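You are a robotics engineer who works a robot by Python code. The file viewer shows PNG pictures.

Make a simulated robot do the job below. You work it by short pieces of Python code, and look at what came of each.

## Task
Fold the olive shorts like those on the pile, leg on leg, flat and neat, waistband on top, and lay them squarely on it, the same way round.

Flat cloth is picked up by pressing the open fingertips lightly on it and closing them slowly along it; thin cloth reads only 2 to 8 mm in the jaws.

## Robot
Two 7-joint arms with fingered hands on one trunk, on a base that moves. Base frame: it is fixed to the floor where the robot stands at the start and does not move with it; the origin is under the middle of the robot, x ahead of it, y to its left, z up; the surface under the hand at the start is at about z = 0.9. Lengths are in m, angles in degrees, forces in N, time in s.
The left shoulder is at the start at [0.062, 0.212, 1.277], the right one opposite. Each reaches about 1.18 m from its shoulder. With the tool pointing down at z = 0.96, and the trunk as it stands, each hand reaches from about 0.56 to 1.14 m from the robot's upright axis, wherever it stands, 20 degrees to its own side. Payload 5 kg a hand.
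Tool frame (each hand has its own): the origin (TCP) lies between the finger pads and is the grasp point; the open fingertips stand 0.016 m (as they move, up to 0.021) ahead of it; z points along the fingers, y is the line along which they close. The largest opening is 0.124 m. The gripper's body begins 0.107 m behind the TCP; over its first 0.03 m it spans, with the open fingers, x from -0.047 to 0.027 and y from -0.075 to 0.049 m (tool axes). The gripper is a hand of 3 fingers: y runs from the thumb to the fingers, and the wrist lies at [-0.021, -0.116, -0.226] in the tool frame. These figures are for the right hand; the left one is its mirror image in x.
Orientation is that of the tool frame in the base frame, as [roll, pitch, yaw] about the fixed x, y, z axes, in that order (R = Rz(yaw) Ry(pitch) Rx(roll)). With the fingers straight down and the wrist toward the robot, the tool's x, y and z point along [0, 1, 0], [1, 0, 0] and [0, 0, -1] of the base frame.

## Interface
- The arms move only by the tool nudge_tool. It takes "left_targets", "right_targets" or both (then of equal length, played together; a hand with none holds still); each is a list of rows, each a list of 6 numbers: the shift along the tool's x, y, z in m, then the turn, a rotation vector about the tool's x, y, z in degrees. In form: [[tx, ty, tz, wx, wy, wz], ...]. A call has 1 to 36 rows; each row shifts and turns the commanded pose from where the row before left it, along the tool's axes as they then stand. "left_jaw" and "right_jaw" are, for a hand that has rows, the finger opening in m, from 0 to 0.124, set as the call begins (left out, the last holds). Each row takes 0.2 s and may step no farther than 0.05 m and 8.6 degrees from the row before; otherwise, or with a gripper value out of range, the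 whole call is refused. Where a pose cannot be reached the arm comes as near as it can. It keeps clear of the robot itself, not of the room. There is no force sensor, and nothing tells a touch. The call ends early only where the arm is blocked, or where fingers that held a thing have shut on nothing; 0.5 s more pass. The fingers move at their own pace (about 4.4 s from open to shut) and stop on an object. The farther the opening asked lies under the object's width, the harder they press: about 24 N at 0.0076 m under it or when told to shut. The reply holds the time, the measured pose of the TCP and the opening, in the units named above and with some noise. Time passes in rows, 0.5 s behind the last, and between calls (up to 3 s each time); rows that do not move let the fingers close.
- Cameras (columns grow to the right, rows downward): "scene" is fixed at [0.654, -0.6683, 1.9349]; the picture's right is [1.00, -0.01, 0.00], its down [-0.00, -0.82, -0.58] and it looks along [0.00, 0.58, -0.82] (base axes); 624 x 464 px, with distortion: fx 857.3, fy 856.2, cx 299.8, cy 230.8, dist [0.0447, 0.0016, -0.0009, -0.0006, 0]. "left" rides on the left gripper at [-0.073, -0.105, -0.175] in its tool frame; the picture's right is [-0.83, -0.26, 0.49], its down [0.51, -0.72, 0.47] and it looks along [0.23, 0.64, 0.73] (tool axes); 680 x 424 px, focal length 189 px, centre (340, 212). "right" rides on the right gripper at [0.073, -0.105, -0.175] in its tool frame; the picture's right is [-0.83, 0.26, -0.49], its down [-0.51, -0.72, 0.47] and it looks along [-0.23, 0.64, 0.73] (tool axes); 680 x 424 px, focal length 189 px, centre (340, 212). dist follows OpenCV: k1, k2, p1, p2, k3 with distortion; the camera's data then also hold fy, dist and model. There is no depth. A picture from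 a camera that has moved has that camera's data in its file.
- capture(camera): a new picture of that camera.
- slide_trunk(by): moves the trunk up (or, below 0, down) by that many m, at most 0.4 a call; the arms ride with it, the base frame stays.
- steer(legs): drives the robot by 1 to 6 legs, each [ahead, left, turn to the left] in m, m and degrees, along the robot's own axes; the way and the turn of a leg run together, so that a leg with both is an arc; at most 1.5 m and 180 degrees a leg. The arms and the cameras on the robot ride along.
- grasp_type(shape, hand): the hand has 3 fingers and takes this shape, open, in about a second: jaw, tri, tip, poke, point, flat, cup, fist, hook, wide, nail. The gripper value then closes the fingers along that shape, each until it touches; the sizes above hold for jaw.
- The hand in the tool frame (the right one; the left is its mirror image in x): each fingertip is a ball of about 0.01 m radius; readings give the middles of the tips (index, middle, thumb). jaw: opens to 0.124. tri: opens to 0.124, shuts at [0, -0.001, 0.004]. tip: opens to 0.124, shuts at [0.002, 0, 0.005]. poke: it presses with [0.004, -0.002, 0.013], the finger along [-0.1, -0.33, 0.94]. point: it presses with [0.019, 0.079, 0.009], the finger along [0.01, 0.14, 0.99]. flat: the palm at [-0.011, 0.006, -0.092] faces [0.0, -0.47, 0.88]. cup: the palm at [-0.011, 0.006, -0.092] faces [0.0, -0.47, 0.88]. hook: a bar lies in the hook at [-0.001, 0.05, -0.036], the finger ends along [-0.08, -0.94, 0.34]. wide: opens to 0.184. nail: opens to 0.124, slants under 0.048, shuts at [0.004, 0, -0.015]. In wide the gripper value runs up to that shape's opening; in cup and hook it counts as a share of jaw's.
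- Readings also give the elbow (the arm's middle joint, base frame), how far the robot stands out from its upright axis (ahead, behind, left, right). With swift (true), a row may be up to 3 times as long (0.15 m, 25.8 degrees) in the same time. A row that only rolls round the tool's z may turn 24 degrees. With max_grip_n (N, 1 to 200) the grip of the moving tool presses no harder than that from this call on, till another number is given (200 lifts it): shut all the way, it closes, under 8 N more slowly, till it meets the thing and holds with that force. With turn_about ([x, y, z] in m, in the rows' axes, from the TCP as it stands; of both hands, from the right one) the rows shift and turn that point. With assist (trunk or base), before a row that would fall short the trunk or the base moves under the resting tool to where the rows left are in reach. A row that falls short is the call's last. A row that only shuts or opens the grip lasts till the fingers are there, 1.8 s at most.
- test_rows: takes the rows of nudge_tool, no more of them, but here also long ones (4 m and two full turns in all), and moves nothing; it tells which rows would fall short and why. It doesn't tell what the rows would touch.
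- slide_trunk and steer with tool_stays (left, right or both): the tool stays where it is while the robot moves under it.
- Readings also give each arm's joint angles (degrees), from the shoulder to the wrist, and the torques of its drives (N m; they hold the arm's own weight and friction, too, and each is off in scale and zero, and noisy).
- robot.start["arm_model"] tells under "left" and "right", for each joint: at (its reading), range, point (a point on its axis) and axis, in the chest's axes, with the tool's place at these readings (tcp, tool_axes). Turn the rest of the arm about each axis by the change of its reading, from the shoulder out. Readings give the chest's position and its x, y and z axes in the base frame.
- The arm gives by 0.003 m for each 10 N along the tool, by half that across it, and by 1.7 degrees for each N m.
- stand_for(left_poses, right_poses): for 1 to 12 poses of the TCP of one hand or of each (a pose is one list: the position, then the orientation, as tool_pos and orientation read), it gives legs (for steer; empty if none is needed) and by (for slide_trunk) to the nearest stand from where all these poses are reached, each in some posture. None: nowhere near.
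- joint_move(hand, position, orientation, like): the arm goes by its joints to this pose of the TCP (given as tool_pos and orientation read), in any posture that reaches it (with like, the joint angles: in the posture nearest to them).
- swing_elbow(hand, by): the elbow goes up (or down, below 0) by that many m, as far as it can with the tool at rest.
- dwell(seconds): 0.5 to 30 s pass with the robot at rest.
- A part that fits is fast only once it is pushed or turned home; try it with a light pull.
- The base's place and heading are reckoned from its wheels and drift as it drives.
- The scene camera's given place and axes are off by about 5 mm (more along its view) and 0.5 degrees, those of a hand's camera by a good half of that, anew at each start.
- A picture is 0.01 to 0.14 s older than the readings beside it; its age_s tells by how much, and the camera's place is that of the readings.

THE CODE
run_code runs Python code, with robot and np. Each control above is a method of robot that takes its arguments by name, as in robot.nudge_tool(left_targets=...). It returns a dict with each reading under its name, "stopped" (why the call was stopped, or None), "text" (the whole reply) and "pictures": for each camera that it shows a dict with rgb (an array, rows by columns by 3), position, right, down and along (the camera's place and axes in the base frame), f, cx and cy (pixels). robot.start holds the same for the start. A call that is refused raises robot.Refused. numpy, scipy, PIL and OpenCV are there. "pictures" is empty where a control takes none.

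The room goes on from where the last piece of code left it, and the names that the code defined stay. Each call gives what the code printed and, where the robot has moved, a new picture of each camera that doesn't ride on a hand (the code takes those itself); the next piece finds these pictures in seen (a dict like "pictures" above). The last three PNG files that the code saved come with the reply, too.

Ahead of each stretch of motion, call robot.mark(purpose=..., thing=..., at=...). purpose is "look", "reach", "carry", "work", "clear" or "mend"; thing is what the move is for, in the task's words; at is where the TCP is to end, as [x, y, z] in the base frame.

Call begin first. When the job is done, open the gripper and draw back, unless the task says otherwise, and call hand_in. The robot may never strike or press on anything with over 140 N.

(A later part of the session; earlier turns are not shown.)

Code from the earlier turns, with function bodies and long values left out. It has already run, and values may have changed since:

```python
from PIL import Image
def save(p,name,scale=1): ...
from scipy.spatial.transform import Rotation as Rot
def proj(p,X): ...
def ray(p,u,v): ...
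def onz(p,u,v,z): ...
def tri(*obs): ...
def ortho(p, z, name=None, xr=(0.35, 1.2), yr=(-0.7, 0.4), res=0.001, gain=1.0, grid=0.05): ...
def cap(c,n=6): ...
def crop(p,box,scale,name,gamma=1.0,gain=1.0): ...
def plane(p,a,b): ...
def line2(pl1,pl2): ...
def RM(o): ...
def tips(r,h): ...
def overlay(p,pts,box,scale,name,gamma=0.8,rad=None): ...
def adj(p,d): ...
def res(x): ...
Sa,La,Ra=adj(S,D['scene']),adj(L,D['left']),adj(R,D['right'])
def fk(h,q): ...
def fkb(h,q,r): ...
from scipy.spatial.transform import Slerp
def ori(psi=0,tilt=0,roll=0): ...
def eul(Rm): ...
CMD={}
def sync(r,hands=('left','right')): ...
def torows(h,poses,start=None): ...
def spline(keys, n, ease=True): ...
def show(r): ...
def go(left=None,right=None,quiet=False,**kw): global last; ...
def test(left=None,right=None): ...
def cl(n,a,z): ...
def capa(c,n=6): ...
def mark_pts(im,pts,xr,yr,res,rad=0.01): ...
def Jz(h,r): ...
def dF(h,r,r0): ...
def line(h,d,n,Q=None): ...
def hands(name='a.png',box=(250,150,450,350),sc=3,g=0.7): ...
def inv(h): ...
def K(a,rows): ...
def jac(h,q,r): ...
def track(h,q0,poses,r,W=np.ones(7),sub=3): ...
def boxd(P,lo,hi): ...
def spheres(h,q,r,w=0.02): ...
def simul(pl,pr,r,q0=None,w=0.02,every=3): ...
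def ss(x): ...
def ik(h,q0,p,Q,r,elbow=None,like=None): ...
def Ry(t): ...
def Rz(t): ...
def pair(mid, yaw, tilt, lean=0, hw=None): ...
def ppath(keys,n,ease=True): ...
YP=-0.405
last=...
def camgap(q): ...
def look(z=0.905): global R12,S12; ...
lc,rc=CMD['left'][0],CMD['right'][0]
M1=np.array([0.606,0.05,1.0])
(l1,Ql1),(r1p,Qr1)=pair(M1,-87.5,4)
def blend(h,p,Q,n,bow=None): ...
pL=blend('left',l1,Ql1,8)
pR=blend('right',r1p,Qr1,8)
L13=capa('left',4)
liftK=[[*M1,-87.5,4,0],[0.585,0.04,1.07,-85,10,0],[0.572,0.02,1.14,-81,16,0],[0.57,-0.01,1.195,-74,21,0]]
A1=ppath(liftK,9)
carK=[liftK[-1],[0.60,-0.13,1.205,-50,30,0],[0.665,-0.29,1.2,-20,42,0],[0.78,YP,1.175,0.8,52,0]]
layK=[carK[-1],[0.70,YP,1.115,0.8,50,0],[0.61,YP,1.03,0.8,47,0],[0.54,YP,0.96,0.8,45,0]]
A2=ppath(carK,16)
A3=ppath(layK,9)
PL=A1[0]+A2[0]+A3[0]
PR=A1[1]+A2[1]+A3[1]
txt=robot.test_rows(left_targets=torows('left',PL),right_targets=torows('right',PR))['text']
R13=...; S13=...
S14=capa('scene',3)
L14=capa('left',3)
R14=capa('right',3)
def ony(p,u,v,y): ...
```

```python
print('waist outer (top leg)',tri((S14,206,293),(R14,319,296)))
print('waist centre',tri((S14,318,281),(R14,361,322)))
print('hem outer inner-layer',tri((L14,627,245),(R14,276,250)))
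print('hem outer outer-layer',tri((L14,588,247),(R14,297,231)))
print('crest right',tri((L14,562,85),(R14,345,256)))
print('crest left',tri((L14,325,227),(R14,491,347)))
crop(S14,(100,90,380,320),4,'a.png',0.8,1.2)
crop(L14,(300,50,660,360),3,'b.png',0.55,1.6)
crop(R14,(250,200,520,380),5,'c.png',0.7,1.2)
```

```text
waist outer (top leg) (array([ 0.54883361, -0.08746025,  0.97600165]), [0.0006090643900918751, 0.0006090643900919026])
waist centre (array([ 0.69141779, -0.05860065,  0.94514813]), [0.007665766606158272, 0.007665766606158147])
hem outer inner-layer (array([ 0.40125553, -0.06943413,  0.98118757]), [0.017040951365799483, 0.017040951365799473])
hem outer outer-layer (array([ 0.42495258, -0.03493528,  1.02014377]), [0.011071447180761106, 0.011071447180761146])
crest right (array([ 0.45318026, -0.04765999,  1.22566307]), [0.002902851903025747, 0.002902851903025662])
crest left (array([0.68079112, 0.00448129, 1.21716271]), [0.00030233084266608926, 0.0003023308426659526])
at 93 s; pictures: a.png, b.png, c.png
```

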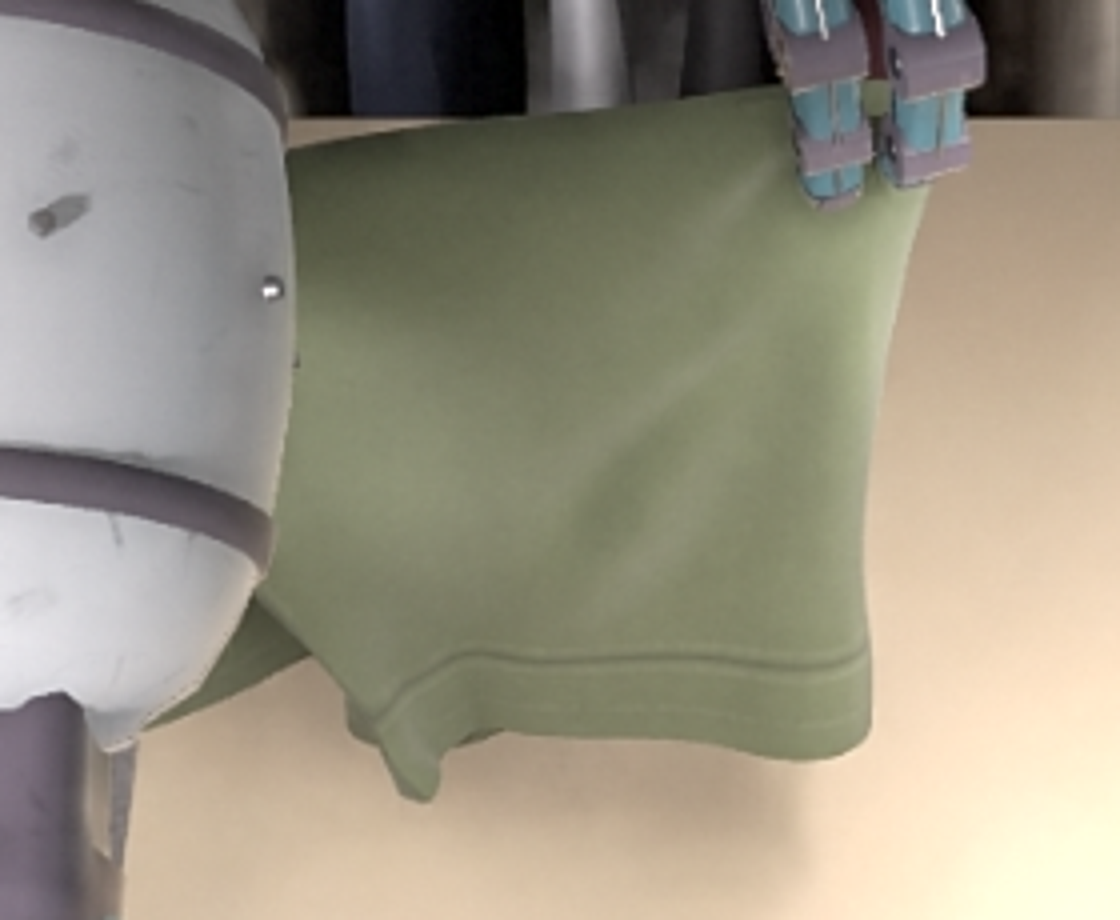

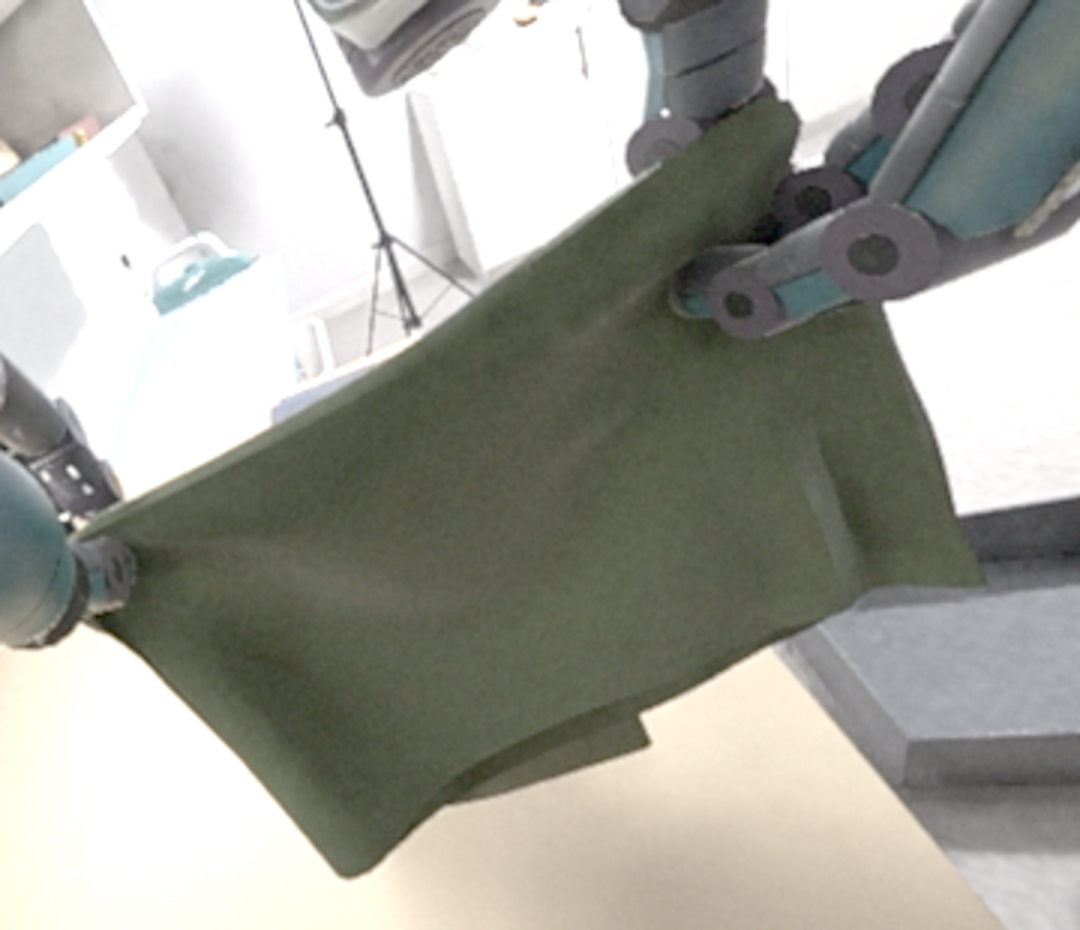

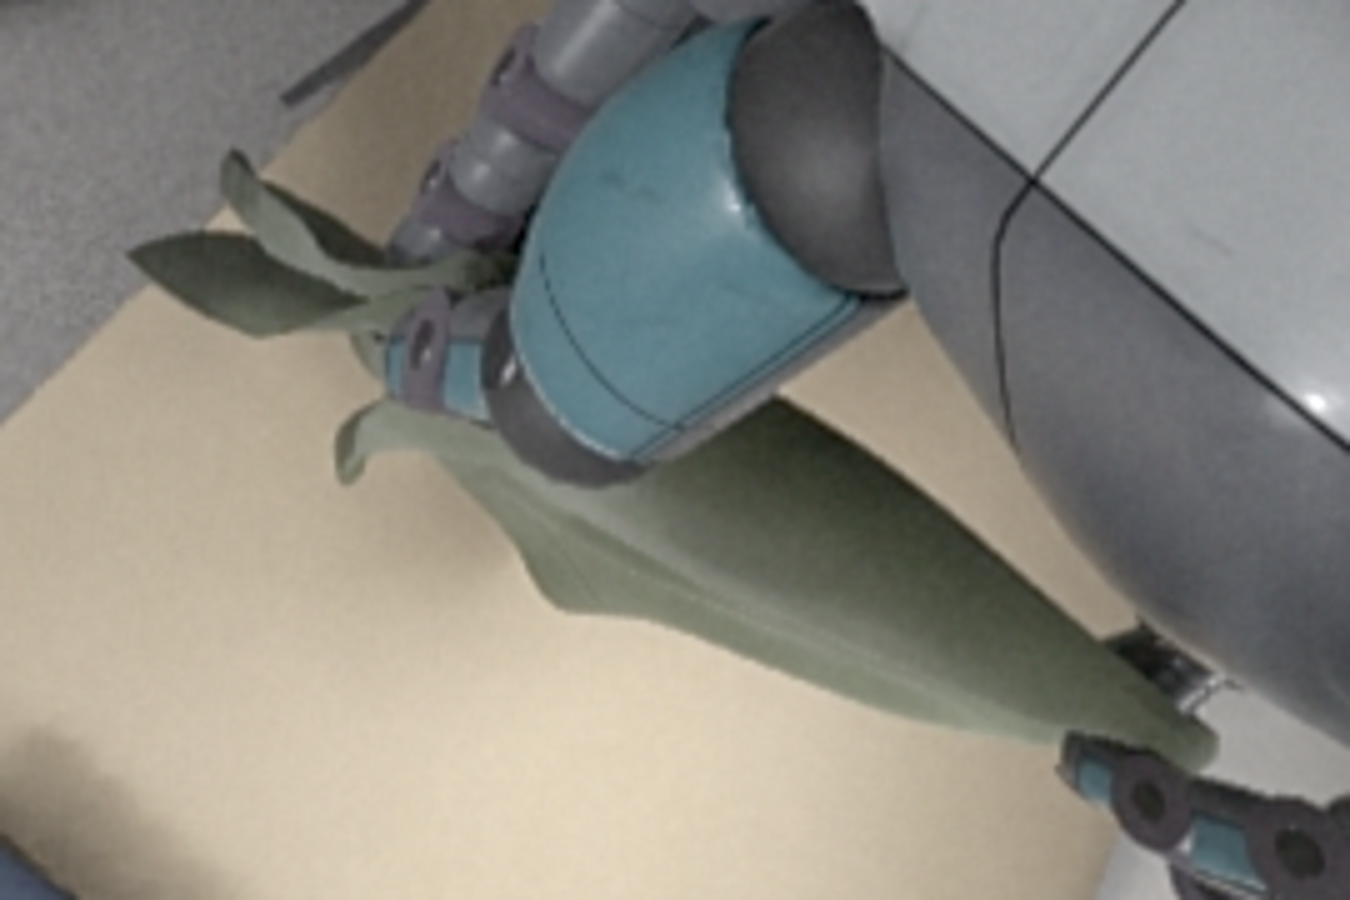

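```python
carK=[liftK[-1],[0.595,-0.13,1.205,-50,30,0],[0.655,-0.285,1.2,-21,41,0],[0.755,-0.388,1.175,0.8,50,0]]
A2=ppath(carK,18)
layK=[carK[-1],[0.715,-0.389,1.105,0.8,49,0],[0.63,-0.392,1.025,0.8,47,0],[0.535,-0.396,0.947,0.8,45,0]]
A3=ppath(layK,12)
simul(A2[0]+A3[0],A2[1]+A3[1],last,every=3)
txt=robot.test_rows(left_targets=torows('left',A2[0]+A3[0]),right_targets=torows('right',A2[1]+A3[1]))['text']; print(txt[:400])
if txt.startswith('every'):
    r=go(*A2)
    L15=capa('left',1); R15=capa('right',1); S15=capa('scene',1)
    crop(L15,(0,0,680,424),2,'a.png',0.7,1.1); crop(R15,(0,0,680,424),2,'b.png',0.7,1.1)
```

```text
0 [ 53  23  -8  99  79 -93 -35] [0.32 0.27 1.06] 0.000 [ 87  21 -65 113 -89  99 162] [ 0.44 -0.48  1.27] 0.000  | -0.003 elbow-clothes | 0.230 bulb-shelf | arms 0.126 cam-knuckle
3 [ 49  21  -8 106  71 -86 -26] [0.31 0.26 1.04] 0.000 [ 87  27 -64 115 -86 103 149] [ 0.43 -0.52  1.28] 0.000  | 0.012 elbow-clothes | 0.230 bulb-shelf | arms 0.126 cam-knuckle
6 [ 45  16 -10 115  53 -78 -13] [0.28 0.22 1.  ] 0.000 [ 88  35 -63 116 -86 108 127] [ 0.4  -0.58  1.29] 0.000  | 0.052 elbow-clothes | 0.217 wrist-boxes | arms 0.126 cam-knuckle
9 [ 39   5 -18 121  19 -71   2] [0.26 0.12 0.96] 0.000 [ 87  47 -63 114 -92 110  93] [ 0.34 -0.66  1.3 ] 0.000  | 0.089 pip-shelf | 0.188 wrist-boxes | arms 0.126 cam-knuckle
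12 [ 35  -8 -25 117 -13 -63  12] [0.22 0.01 0.95] 0.000 [  86   54  -63  108 -100  104   63] [ 0.3  -0.7   1.31] 0.000  | 0.078 pip-shelf | 0.143 thumb-shelf | arms 0.126 cam-knuckle
15 [ 33 -16 -28 108 -36 -55  22] [ 0.2  -0.06  0.96] 0.000 [  86   55  -63   99 -104   97   42] [ 0.29 -0.71  1.31] 0.000  | 0.064 pip-shelf | 0.089 thumbbase-shelf | arms 0.126 cam-knuckle
18 [ 32 -20 -28 102 -46 -51  28] [ 0.19 -0.08  0.96] 0.000 [  84   55  -64   95 -106   93   34] [ 0.29 -0.71  1.3 ] 0.000  | 0.069 pip-shelf | 0.070 thumbbase-shelf | arms 0.126 cam-knuckle
21 [ 26 -18 -30 104 -50 -48  32] [ 0.14 -0.08  0.94] 0.000 [  80   58  -65   99 -107   90   37] [ 0.26 -0.72  1.28] 0.000  | 0.104 bulb-table | 0.090 wrist-shelf | arms 0.126 cam-knuckle
24 [ 14 -16 -34 109 -57 -46  37] [ 0.06 -0.06  0.92] 0.000 [  73   65  -67  109 -108   84   41] [ 0.21 -0.75  1.27] 0.000  | 0.116 thumbbase-pile | 0.134 knuckle-pile | arms 0.126 cam-knuckle
27 [  3 -14 -37 111 -65 -43  44] [-0.03 -0.04  0.91] 0.000 [  66   71  -70  117 -112   78   45] [ 0.16 -0.77  1.27] 0.000  | 0.061 thumbbase-pile | 0.074 knuckle-pile | arms 0.126 cam-knuckle
29 [ -1 -13 -39 112 -70 -42  48] [-0.07 -0.03  0.91] 0.000 [  63   73  -71  120 -114   75   47] [ 0.14 -0.78  1.27] 0.000  | 0.052 thumbbase-table | 0.065 knuckle-pile | arms 0.126 cam-knuckle
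every row is in reach
left fingertips at the last pose, as now bent (base frame): [[0.558, -0.292, 0.964], [0.558, -0.268, 0.966], [0.539, -0.285, 0.955]]
right fingertips at the last pose, as now bent (base frame): [[0.539, -0.515, 0.946], [0.538, -0.492, 0.945], [0.554, -0.507, 0.961]]
stopped None t 97.3 base [-0.021, -0.1184, -0.1] chest [-0.0237, -0.1198, 1.3693]
left [0.754, -0.2757, 1.1742] [130.0, 0.1, 90.7] w 0.0158 err mm [ 0.6  0.3 -0.8] 
   q [51.5, 3.2, -51.4, 102.5, -34.9, -72.1, 54.9] 
   tq [51.49, -7.71, 15.54, 16.4, -1.54, 1.11, 0.24] elbow [0.3278, 0.0899, 1.0191] 
   tips [[-0.0077, 0.0286, 0.0045], [0.0149, 0.0318, 0.0043], [0.002, 0.0094, -0.0006]]
right [0.7562, -0.4998, 1.1764] [-130.2, 0.0, -89.3] w 0.0 err mm [-0.4  0.2  1.4] 
   q [93.4, 56.4, -74.9, 94.0, -100.7, 89.1, 35.4] 
   tq [51.25, 4.81, 12.25, 0.03, -0.72, -0.42, -0.61] elbow [0.2871, -0.7119, 1.3391] 
   tips [[0.0073, 0.0, 0.004], [-0.0162, 0.0009, 0.0042], [0.0002, -0.0199, 0.0038]]
at 97 s; pictures: scene, a.png, b.png
```

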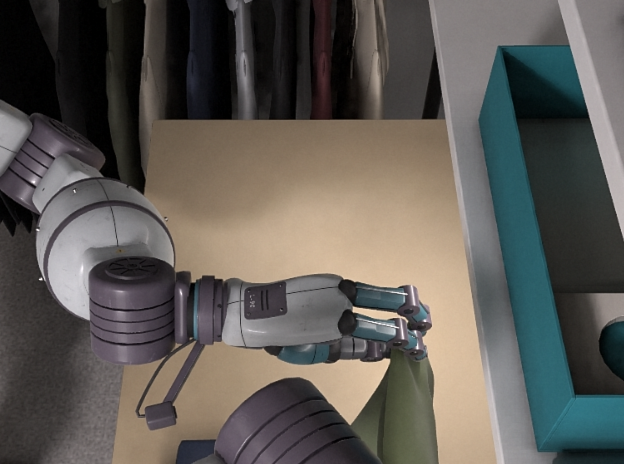

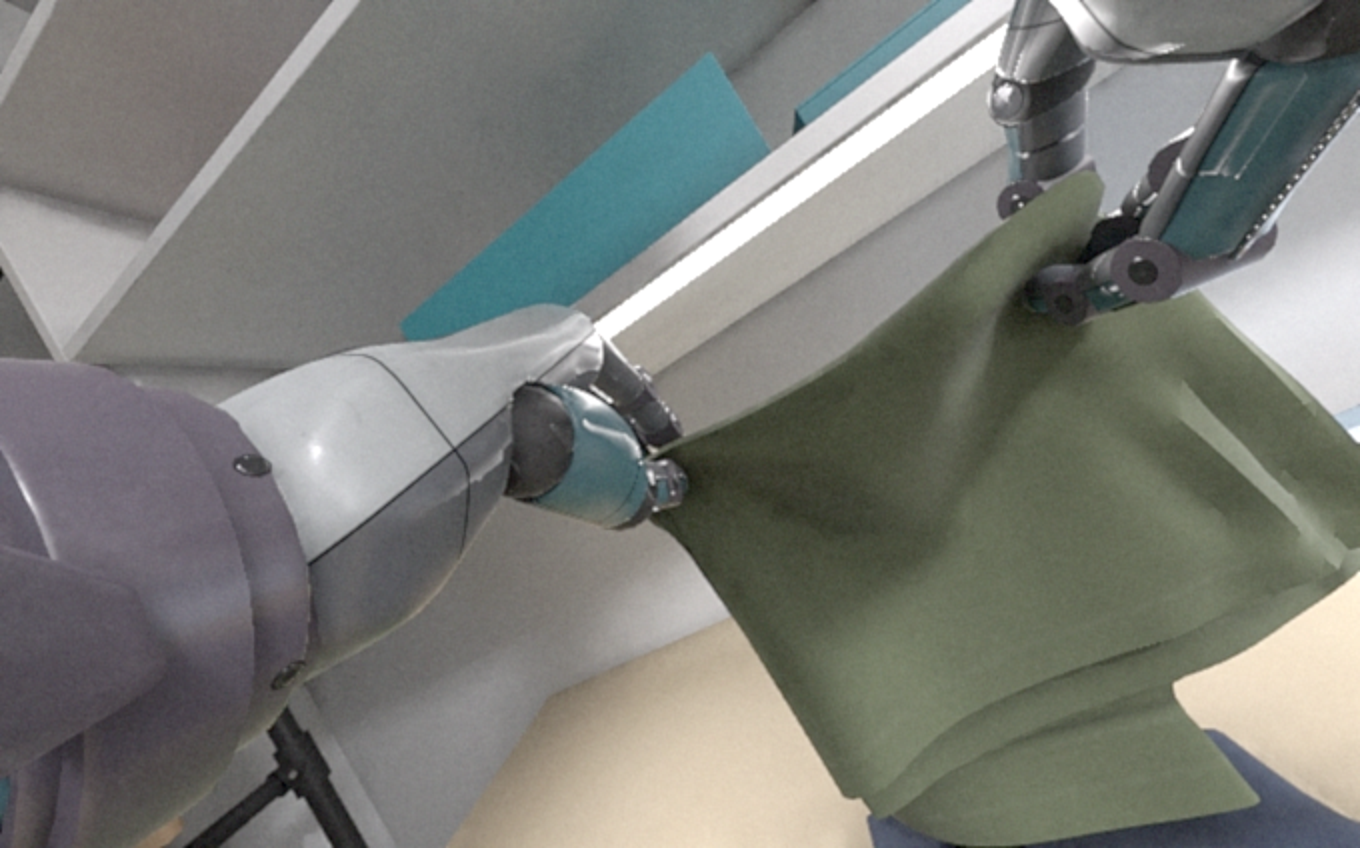

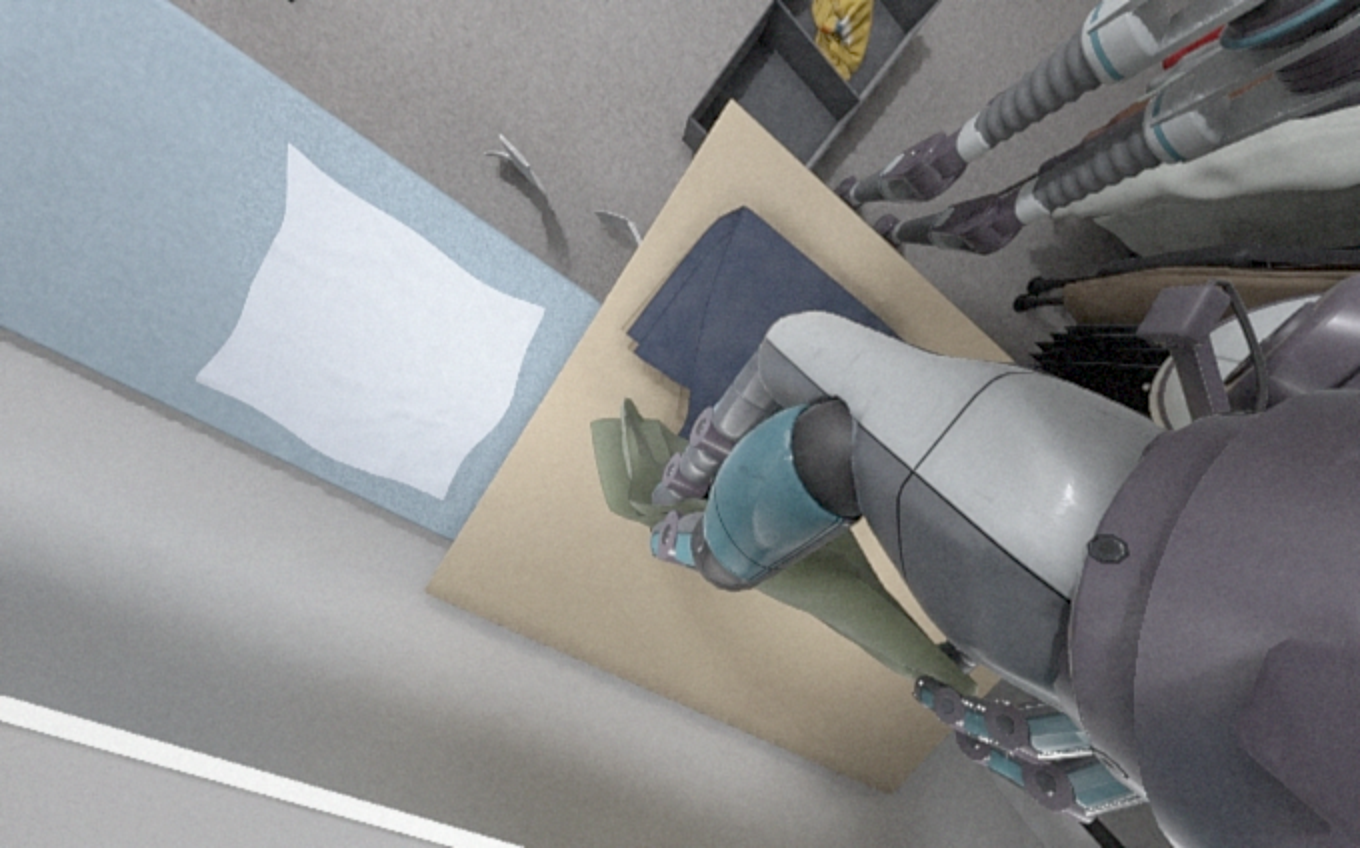

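```python
L15=capa('left',3); R15=capa('right',3); S15=capa('scene',3)
def onx(p,u,v,x):
    d=ray(p,u,v); return p['position']+d*(x-p['position'][0])/d[0]
for nm,(u,v) in {'waist outer':(629,399),'waist ctr':(495,421),'hem inner outerlayer':(421,398),'hem outer outerlayer':(671,282),'hem mid':(540,338)}.items(): print(nm,[np.round(onx(L15,u,v,x),3) for x in (0.76,0.79,0.82)])
print('hem outer tri',tri((L15,671,282),(R15,313,199)))
print('pile far right waist corner',tri((L15,606,365),(R15,339,217)))
for nm,(u,v) in {'near right':(372,104),'hem r1':(314,165),'hem r2':(317,175),'table nr':(365.5,49),'table fr':(214,295)}.items(): print(nm,np.round(onz(R15,u,v,0.922 if 'table' not in nm else 0.9),3))
ortho(R15,0.922,'a.png',gain=1.5,xr=(0.42,0.92),yr=(-0.68,-0.18),res=0.0005)
crop(L15,(0,0,680,424),2,'b.png',0.7,1.1)
```

```text
waist outer [array([ 0.76 , -0.444,  0.919]), array([ 0.79 , -0.457,  0.878]), array([ 0.82 , -0.47 ,  0.838])]
waist ctr [array([ 0.76 , -0.327,  0.928]), array([ 0.79 , -0.323,  0.889]), array([ 0.82 , -0.32 ,  0.849])]
hem inner outerlayer [array([ 0.76 , -0.267,  0.975]), array([ 0.79 , -0.255,  0.942]), array([ 0.82 , -0.243,  0.91 ])]
hem outer outerlayer [array([ 0.76 , -0.516,  1.01 ]), array([ 0.79 , -0.539,  0.983]), array([ 0.82 , -0.563,  0.955])]
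hem mid [array([ 0.76 , -0.407,  0.999]), array([ 0.79 , -0.415,  0.97 ]), array([ 0.82 , -0.423,  0.941])]
hem outer tri (array([ 0.76285578, -0.53548934,  0.99612071]), [0.013927206208498329, 0.013927206208498223])
pile far right waist corner (array([ 0.77364191, -0.45735274,  0.93018392]), [0.008779290857715576, 0.00877929085771541])
near right [ 0.518 -0.544  0.922]
hem r1 [ 0.698 -0.579  0.922]
hem r2 [ 0.713 -0.562  0.922]
table nr [ 0.433 -0.617  0.9  ]
table fr [ 1.132 -0.62   0.9  ]
at 99 s; pictures: a.png, b.png
```

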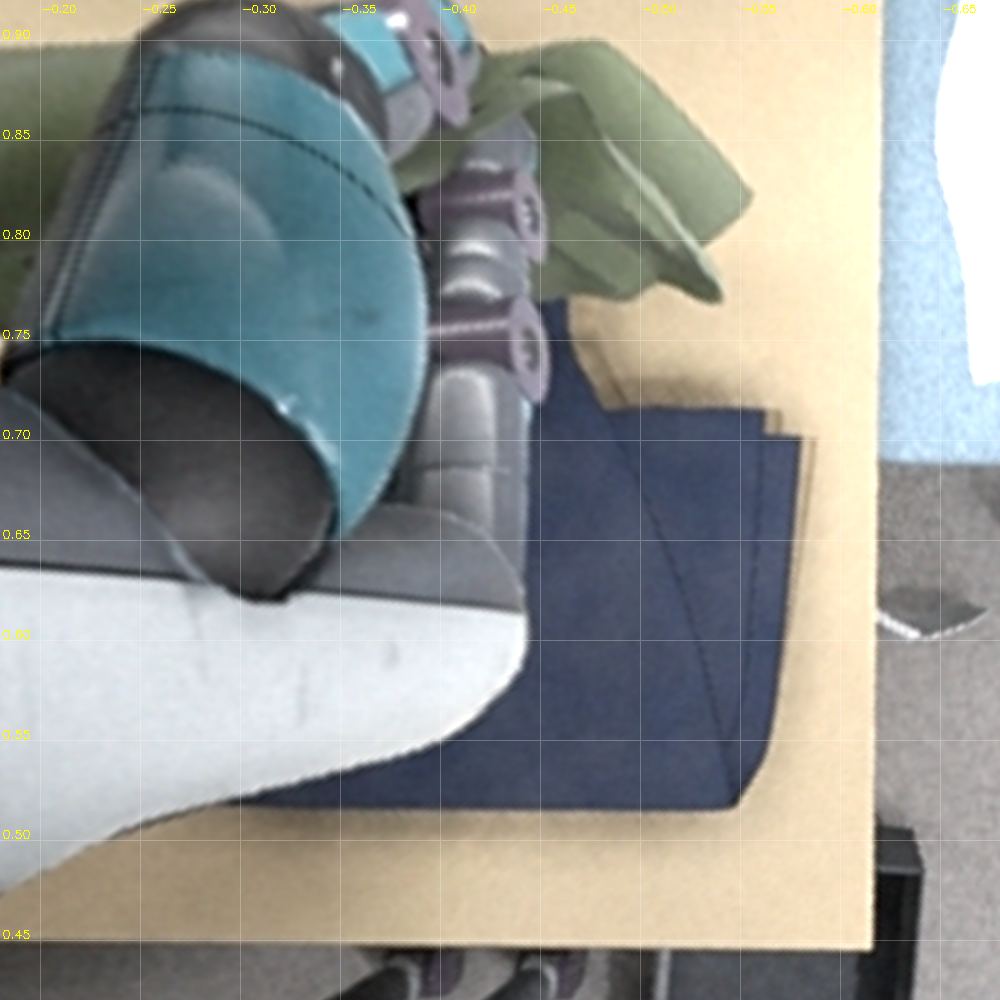

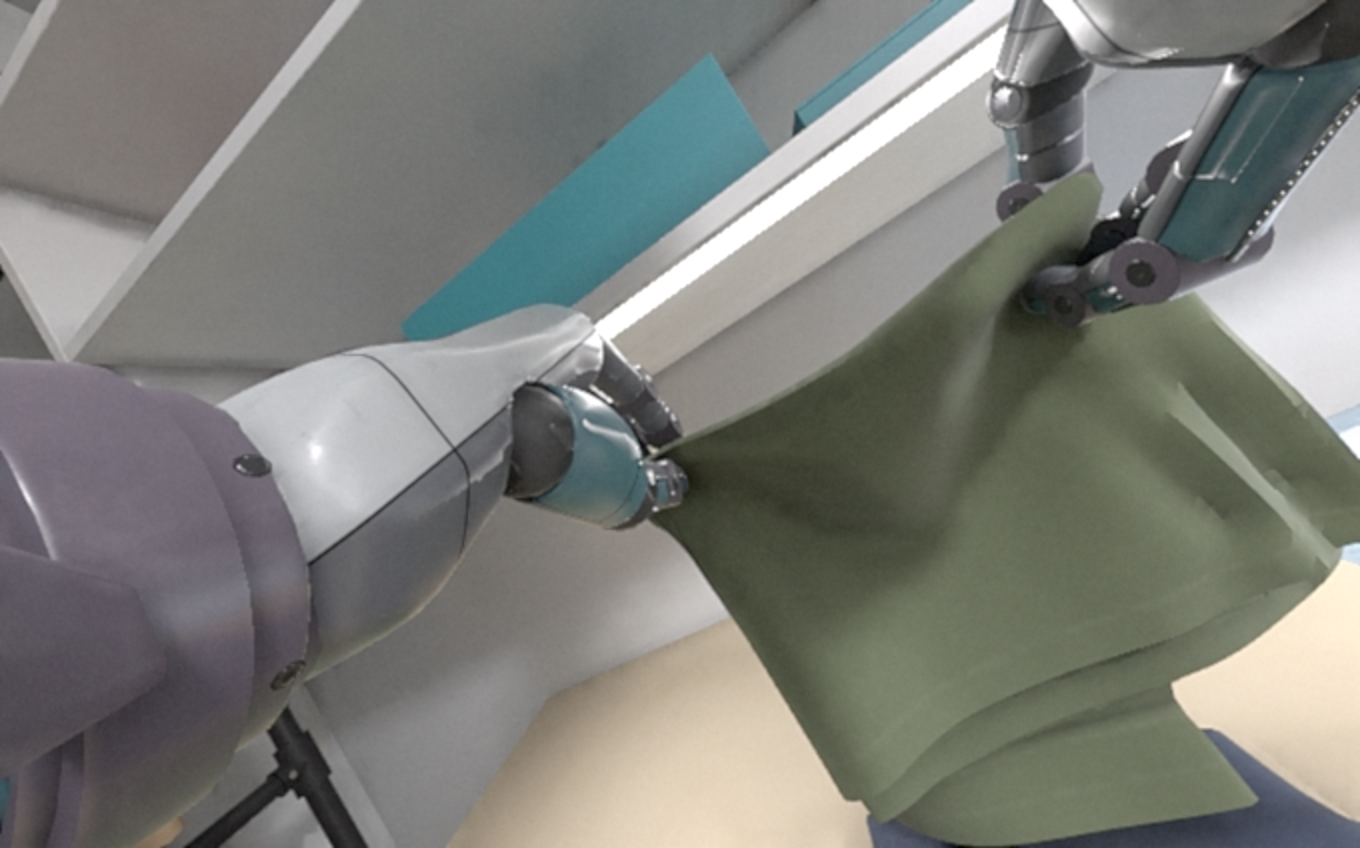

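```python
half=0.1135
preK=[[0.755,-0.388,1.175,0.8,50,0],[0.78,-0.402,1.184,0.8,55,0],[0.803,-0.412,1.18,0.8,59,0]]
A2b=ppath(preK,6)
layK=[preK[-1],[0.768,-0.412,1.135,0.8,57,0],[0.70,-0.41,1.075,0.8,53,0],[0.62,-0.407,1.012,0.8,49,0],[0.535,-0.405,0.949,0.8,45,0]]
A3=ppath(layK,16)
simul(A2b[0]+A3[0],A2b[1]+A3[1],last,every=2)
txt=robot.test_rows(left_targets=torows('left',A2b[0]+A3[0]),right_targets=torows('right',A2b[1]+A3[1]))['text']; print(txt[:400])
print('shelf',line2(plane(Sa,(429,0),(497,463)),plane(Ra,(418,0),(612,205))),line2(plane(Sa,(433,0),(504,463)),plane(Ra,(484,0),(648,197))))
```

```text
0 [ 52   3 -52 102 -36 -71  56] [0.33 0.09 1.02] 0.000 [  93   57  -75   94 -102   88   35] [ 0.29 -0.71  1.34] 0.000  | 0.053 pip-shelf | 0.058 thumbbase-shelf | arms 0.129 cam-knuckle
2 [ 53   2 -52  98 -40 -68  59] [0.34 0.08 1.03] 0.000 [  93   57  -74   92 -104   84   33] [ 0.28 -0.71  1.34] 0.000  | 0.041 pip-shelf | 0.044 thumbbase-shelf | arms 0.129 cam-knuckle
4 [ 54   2 -53  94 -44 -65  63] [0.34 0.08 1.03] 0.000 [  92   57  -74   91 -106   81   32] [ 0.28 -0.71  1.33] 0.000  | 0.037 pip-shelf | 0.035 thumbbase-shelf | arms 0.129 cam-knuckle
6 [ 53   2 -54  93 -46 -64  65] [0.34 0.08 1.03] 0.000 [  92   57  -75   91 -106   80   32] [ 0.28 -0.71  1.33] 0.000  | 0.044 pip-shelf | 0.039 thumbbase-shelf | arms 0.129 cam-knuckle
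8 [ 52   2 -54  94 -46 -64  65] [0.33 0.08 1.02] 0.000 [  90   58  -75   93 -106   79   33] [ 0.27 -0.72  1.33] 0.000  | 0.064 pip-shelf | 0.059 thumbbase-shelf | arms 0.129 cam-knuckle
10 [ 49   3 -55  96 -47 -66  65] [0.31 0.08 1.  ] 0.000 [  89   60  -76   96 -107   78   35] [ 0.26 -0.73  1.32] 0.000  | 0.081 elbow-table | 0.078 wrist-shelf | arms 0.129 cam-knuckle
12 [ 45   4 -57 100 -48 -68  65] [0.28 0.09 0.98] 0.000 [  86   63  -77  101 -107   78   37] [ 0.24 -0.74  1.31] 0.000  | 0.074 j5-table | 0.107 wrist-shelf | arms 0.129 cam-knuckle
14 [ 40   5 -59 104 -50 -71  65] [0.25 0.1  0.96] 0.000 [  83   67  -78  107 -107   77   40] [ 0.21 -0.76  1.31] 0.000  | 0.066 bulb-table | 0.143 knuckle-pile | arms 0.129 cam-knuckle
16 [ 35   6 -61 107 -52 -73  65] [0.21 0.11 0.94] 0.000 [  80   70  -80  112 -108   75   43] [ 0.18 -0.77  1.3 ] 0.000  | 0.072 bulb-table | 0.108 knuckle-pile | arms 0.129 cam-knuckle
18 [ 31   7 -64 110 -54 -75  66] [0.18 0.12 0.92] 0.000 [  77   72  -82  116 -110   73   45] [ 0.16 -0.78  1.3 ] 0.000  | 0.063 thumbbase-pile | 0.079 knuckle-pile | arms 0.129 cam-knuckle
20 [ 28   8 -65 111 -56 -76  67] [0.16 0.13 0.92] 0.000 [  75   74  -83  119 -111   72   47] [ 0.14 -0.78  1.3 ] 0.000  | 0.059 thumbbase-pile | 0.067 knuckle-pile | arms 0.129 cam-knuckle
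21 [ 27   8 -66 111 -57 -77  68] [0.15 0.13 0.91] 0.000 [  74   75  -84  120 -112   71   47] [ 0.14 -0.78  1.3 ] 0.000  | 0.054 thumbbase-table | 0.066 knuckle-pile | arms 0.129 cam-knuckle
every row is in reach
left fingertips at the last pose, as now bent (base frame): [[0.557, -0.298, 0.966], [0.558, -0.275, 0.968], [0.539, -0.29, 0.956]]
right fingertips at the last pose, as now bent (base frame): [[0.539, -0.526, 0.948], [0.538, -0.502, 0.947], [0.553, -0.518, 0.962]]
shelf [[ 0.816 -0.4    1.295]
 [ 0.816  0.     1.297]
 [ 0.817  0.3    1.299]] [[ 0.814 -0.4    1.321]
 [ 0.814  0.     1.324]
 [ 0.814  0.3    1.326]]
at 99 s; pictures: scene
```

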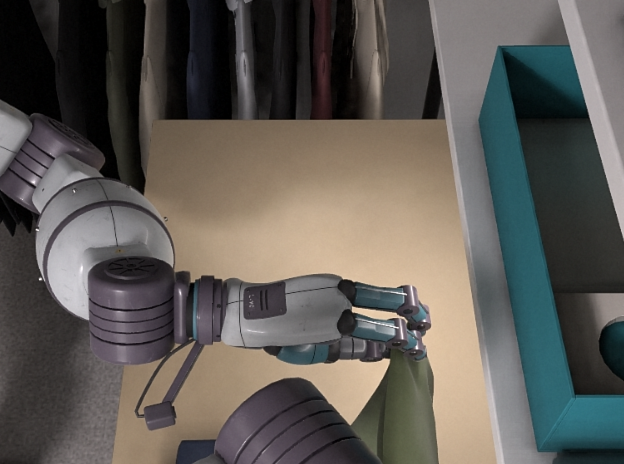

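```python
preK=[[0.755,-0.388,1.175,0.8,50,0],[0.785,-0.402,1.184,0.8,55,0],[0.812,-0.412,1.178,0.8,59,0]]
A2b=ppath(preK,7)
layK=[preK[-1],[0.772,-0.412,1.135,0.8,57,0],[0.70,-0.41,1.075,0.8,53,0],[0.62,-0.407,1.012,0.8,49,0],[0.535,-0.405,0.949,0.8,45,0]]
A3=ppath(layK,18)
r=go(A2b[0]+[A2b[0][-1]]+A3[0][:10],A2b[1]+[A2b[1][-1]]+A3[1][:10])
L16=capa('left',2); R16=capa('right',2)
crop(L16,(0,0,680,424),2,'a.png',0.7,1.1); crop(R16,(150,60,560,424),3,'b.png',0.7,1.1)
```

```text
stopped None t 103.2 base [-0.0209, -0.1183, -0.1] chest [-0.0229, -0.1197, 1.3688]
left [0.6767, -0.2952, 1.0568] [128.2, 0.2, 90.7] w 0.0158 err mm [ 0.3  0.5 -0.5] 
   q [40.5, 5.1, -58.9, 104.1, -49.4, -70.8, 65.0] 
   tq [42.24, -9.71, 14.0, 16.88, -1.27, 0.57, 0.2] elbow [0.2519, 0.1029, 0.9593] 
   tips [[-0.0077, 0.0286, 0.0045], [0.0149, 0.0318, 0.0043], [0.0013, 0.0093, -0.0008]]
right [0.6791, -0.5226, 1.0586] [-128.0, 0.1, -89.1] w 0.0 err mm [-0.5  0.1  1.3] 
   q [83.6, 66.6, -78.3, 107.0, -107.1, 76.5, 40.1] 
   tq [41.53, 10.9, 12.29, 0.13, -0.53, -0.43, -0.74] elbow [0.209, -0.757, 1.307] 
   tips [[0.0073, 0.0, 0.004], [-0.0162, 0.0009, 0.0042], [0.0002, -0.0199, 0.0038]]
at 103 s; pictures: scene, a.png, b.png
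```

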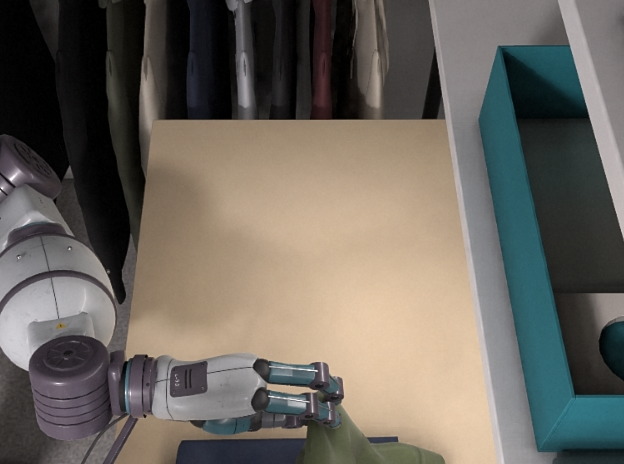

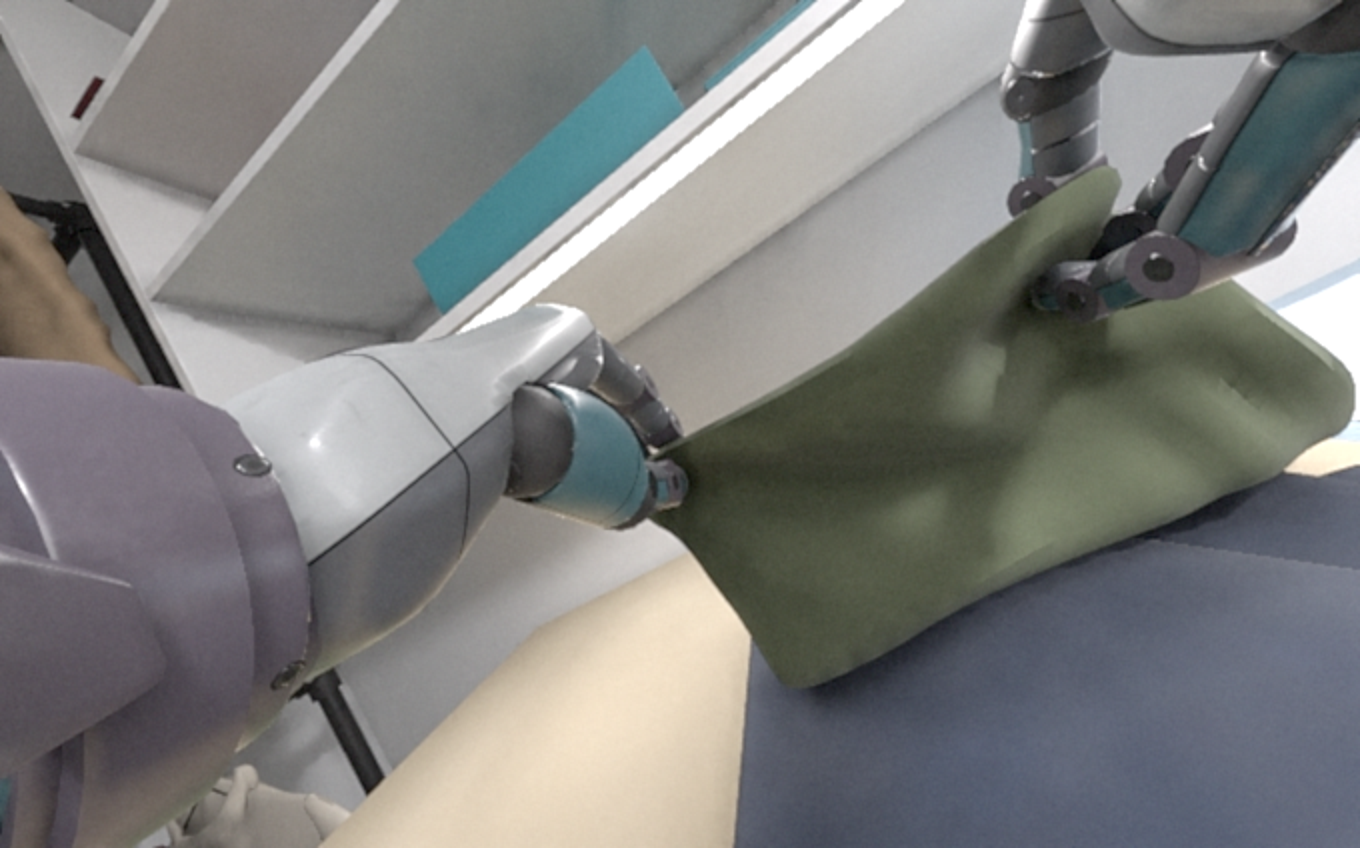

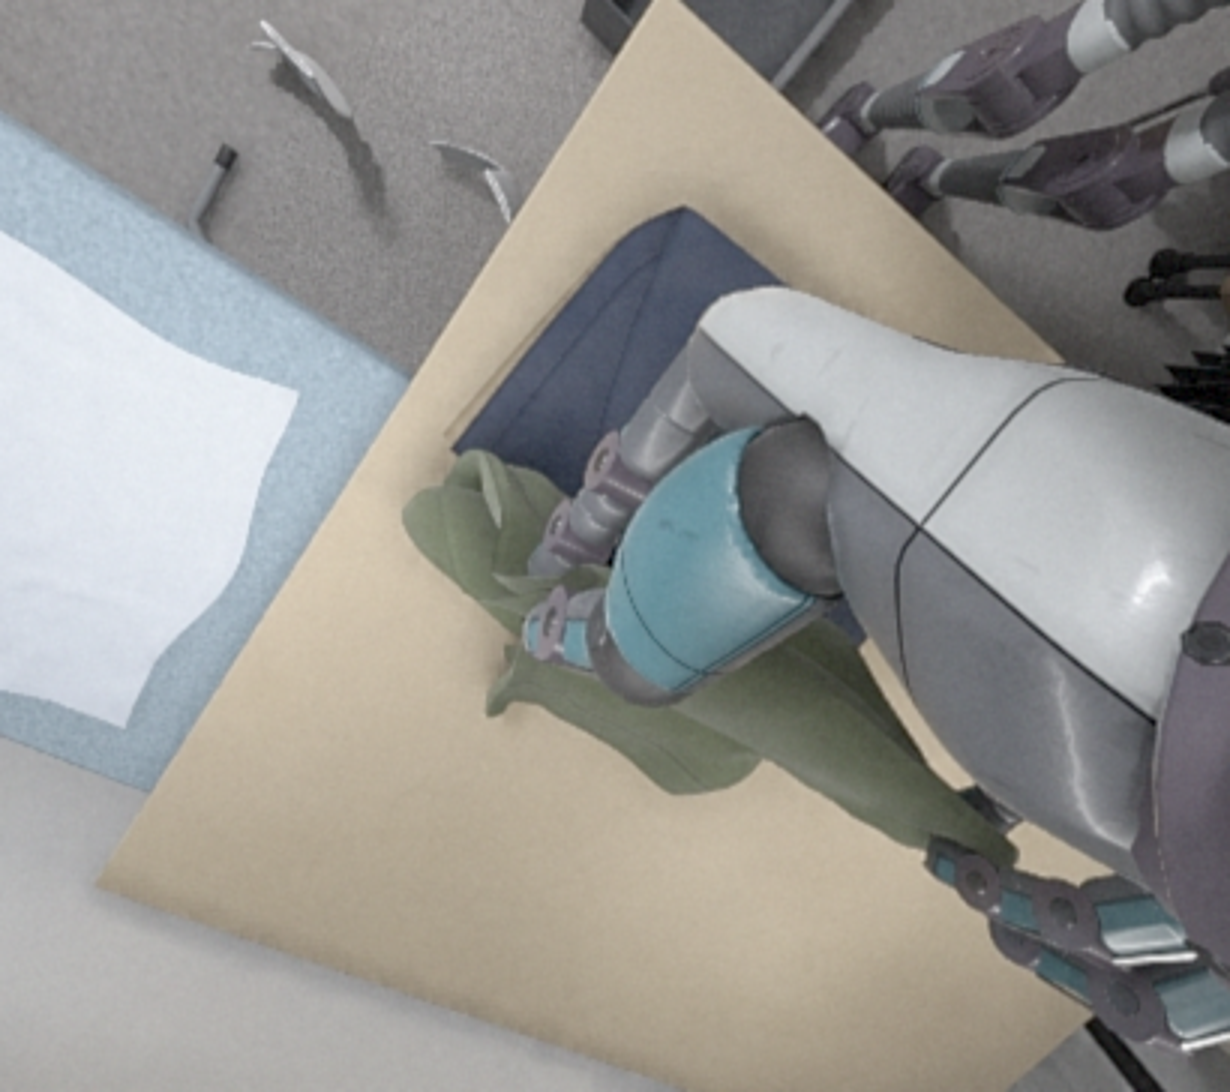

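```python
S16=capa('scene',3)
xr=(0.45,0.92);yr=(-0.65,-0.18)
a=ortho(S16,0.925,xr=xr,yr=yr,res=0.0007,gain=1.3); b=ortho(R16,0.925,xr=xr,yr=yr,res=0.0007,gain=1.3); c=ortho(L16,0.925,xr=xr,yr=yr,res=0.0007,gain=1.5)
Image.fromarray(np.hstack([a[:,:260],b,c])).save('a.png')
print('waist ctr corner',tri((S16,443,458),(R16,376,323)))
print('waist outer', [np.round(onz(R16,313,297,z),3) for z in (0.92,0.94)])
print('hem bend outer',tri((L16,676,195),(R16,305,211)))
crop(R16,(260,180,460,340),6,'b.png',0.7,1.1)
```

```text
waist ctr corner (array([ 0.84806618, -0.28717166,  0.90348466]), [0.0020665984353221765, 0.0020665984353223357])
waist outer [array([ 0.848, -0.462,  0.92 ]), array([ 0.834, -0.47 ,  0.94 ])]
hem bend outer (array([ 0.69099761, -0.57375949,  0.95607189]), [0.0014701665449885866, 0.0014701665449885675])
at 104 s; pictures: a.png, b.png
```

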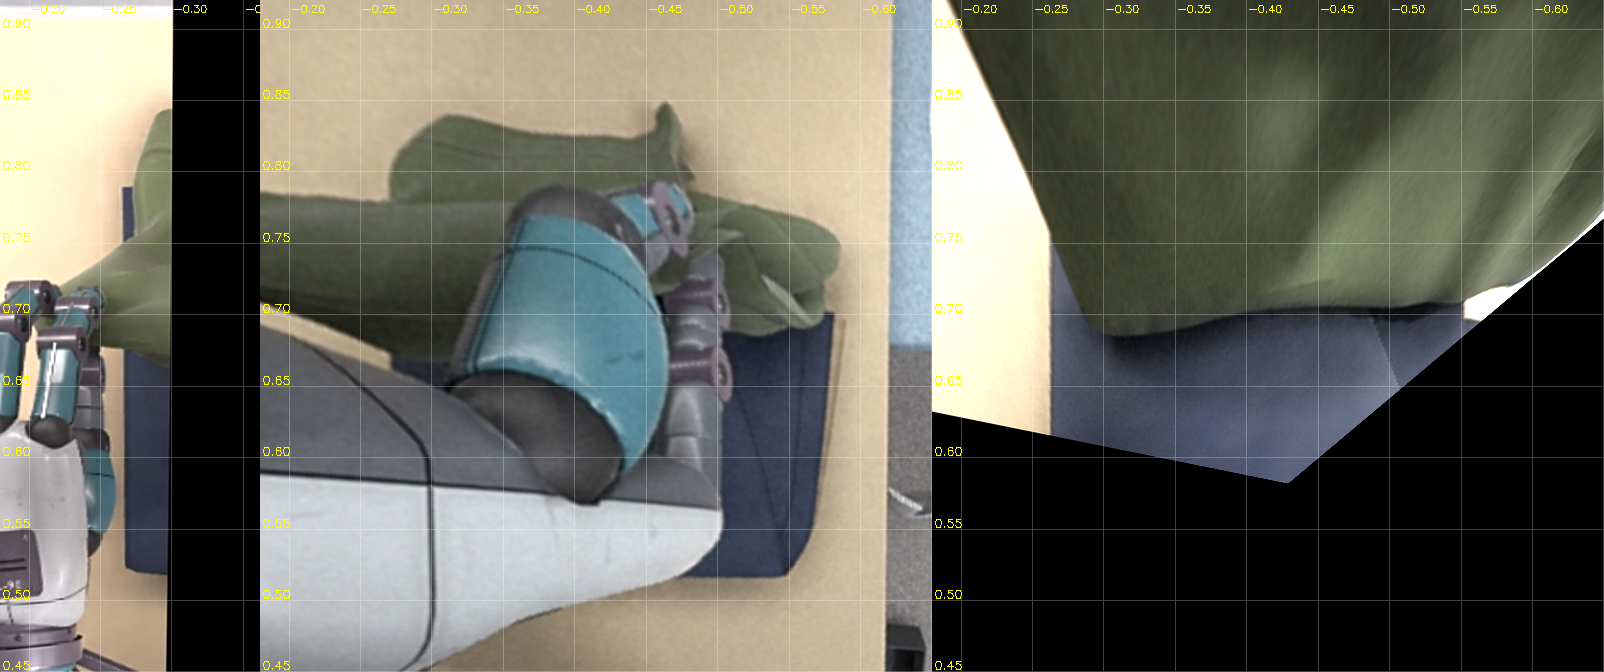

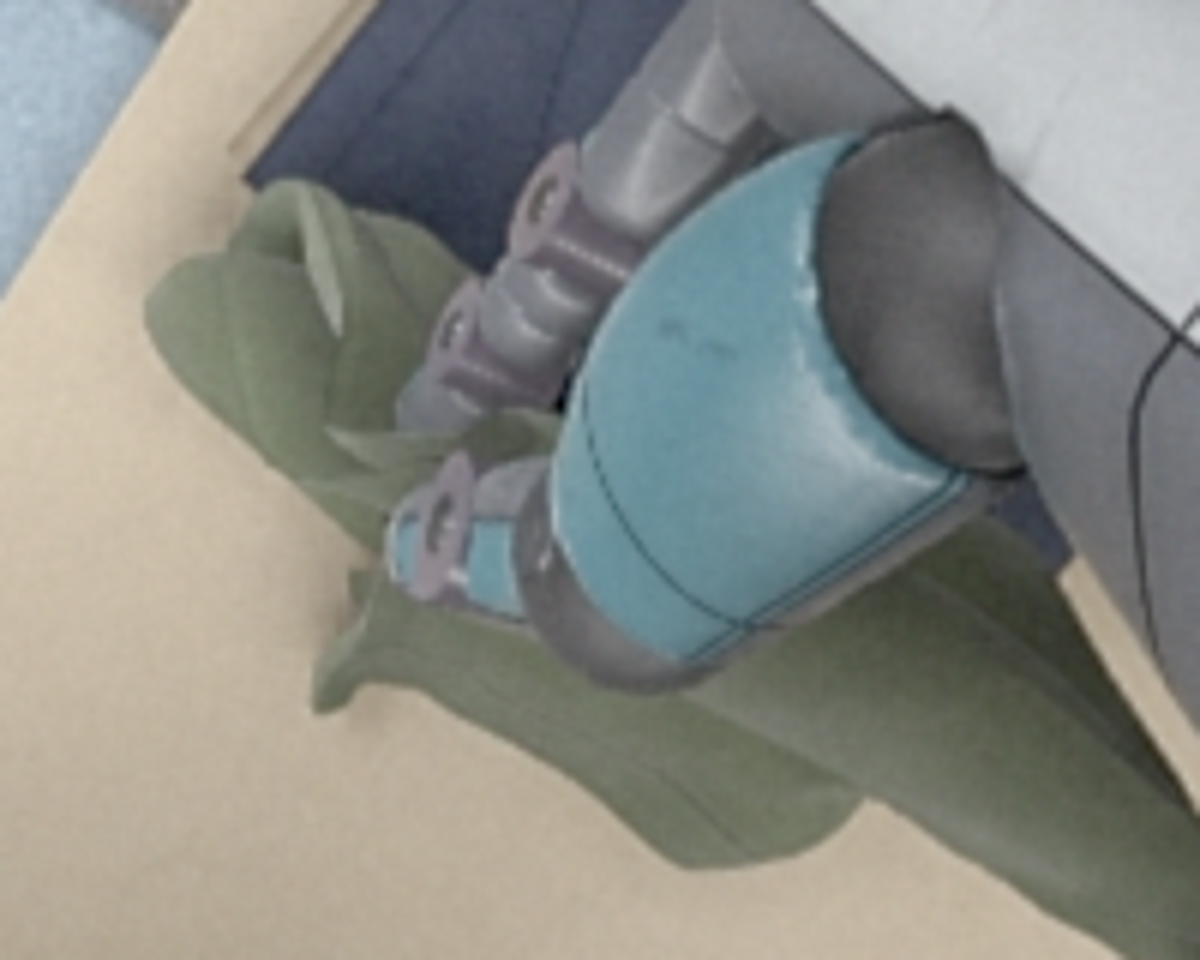

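```python
cm=(CMD['left'][0]+CMD['right'][0])/2; print(cm)
finK=[[*cm,0.8,51.8,0],[0.625,-0.402,1.022,1.2,50,0],[0.572,-0.398,0.985,1.7,48,0],[0.532,-0.398,0.952,2.0,46,0]]
A4=ppath(finK,12)
r=go(*A4)
L17=capa('left',3); R17=capa('right',3); S17=capa('scene',3)
crop(L17,(0,0,680,424),2,'a.png',0.7,1.1); crop(R17,(150,60,560,424),3,'b.png',0.7,1.1)
xr=(0.42,0.9);yr=(-0.65,-0.18)
a=ortho(S17,0.935,xr=xr,yr=yr,res=0.0007,gain=1.3); b=ortho(R17,0.935,xr=xr,yr=yr,res=0.0007,gain=1.3)
Image.fromarray(np.hstack([a[:,:260],b])).save('c.png')
```

```text
[ 0.67797322 -0.40919833  1.05728401]
stopped None t 106.6 base [-0.021, -0.1184, -0.1] chest [-0.0238, -0.1202, 1.3695]
left [0.5281, -0.2841, 0.952] [134.0, -0.1, 92.1] w 0.0155 err mm [0.1 0.5 0. ] 
   q [26.3, 8.8, -66.2, 111.9, -58.7, -77.4, 68.2] 
   tq [25.65, -7.35, 10.02, 19.43, -1.24, 0.53, 0.19] elbow [0.141, 0.1321, 0.91] 
   tips [[-0.0088, 0.0276, 0.005], [0.0149, 0.0318, 0.0043], [0.0005, 0.0086, -0.0008]]
right [0.5353, -0.5111, 0.9531] [-134.1, -0.1, -88.0] w 0.0 err mm [-0.7  0.3  1.1] 
   q [73.1, 74.9, -82.5, 121.3, -112.8, 71.6, 47.3] 
   tq [31.96, 15.85, 10.62, 1.61, -0.14, -0.09, -0.66] elbow [0.1369, -0.785, 1.2969] 
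   tips [[0.0073, 0.0, 0.004], [-0.0162, 0.0009, 0.0042], [0.0002, -0.0199, 0.0038]]
at 107 s; pictures: scene, a.png, b.png, c.png
```

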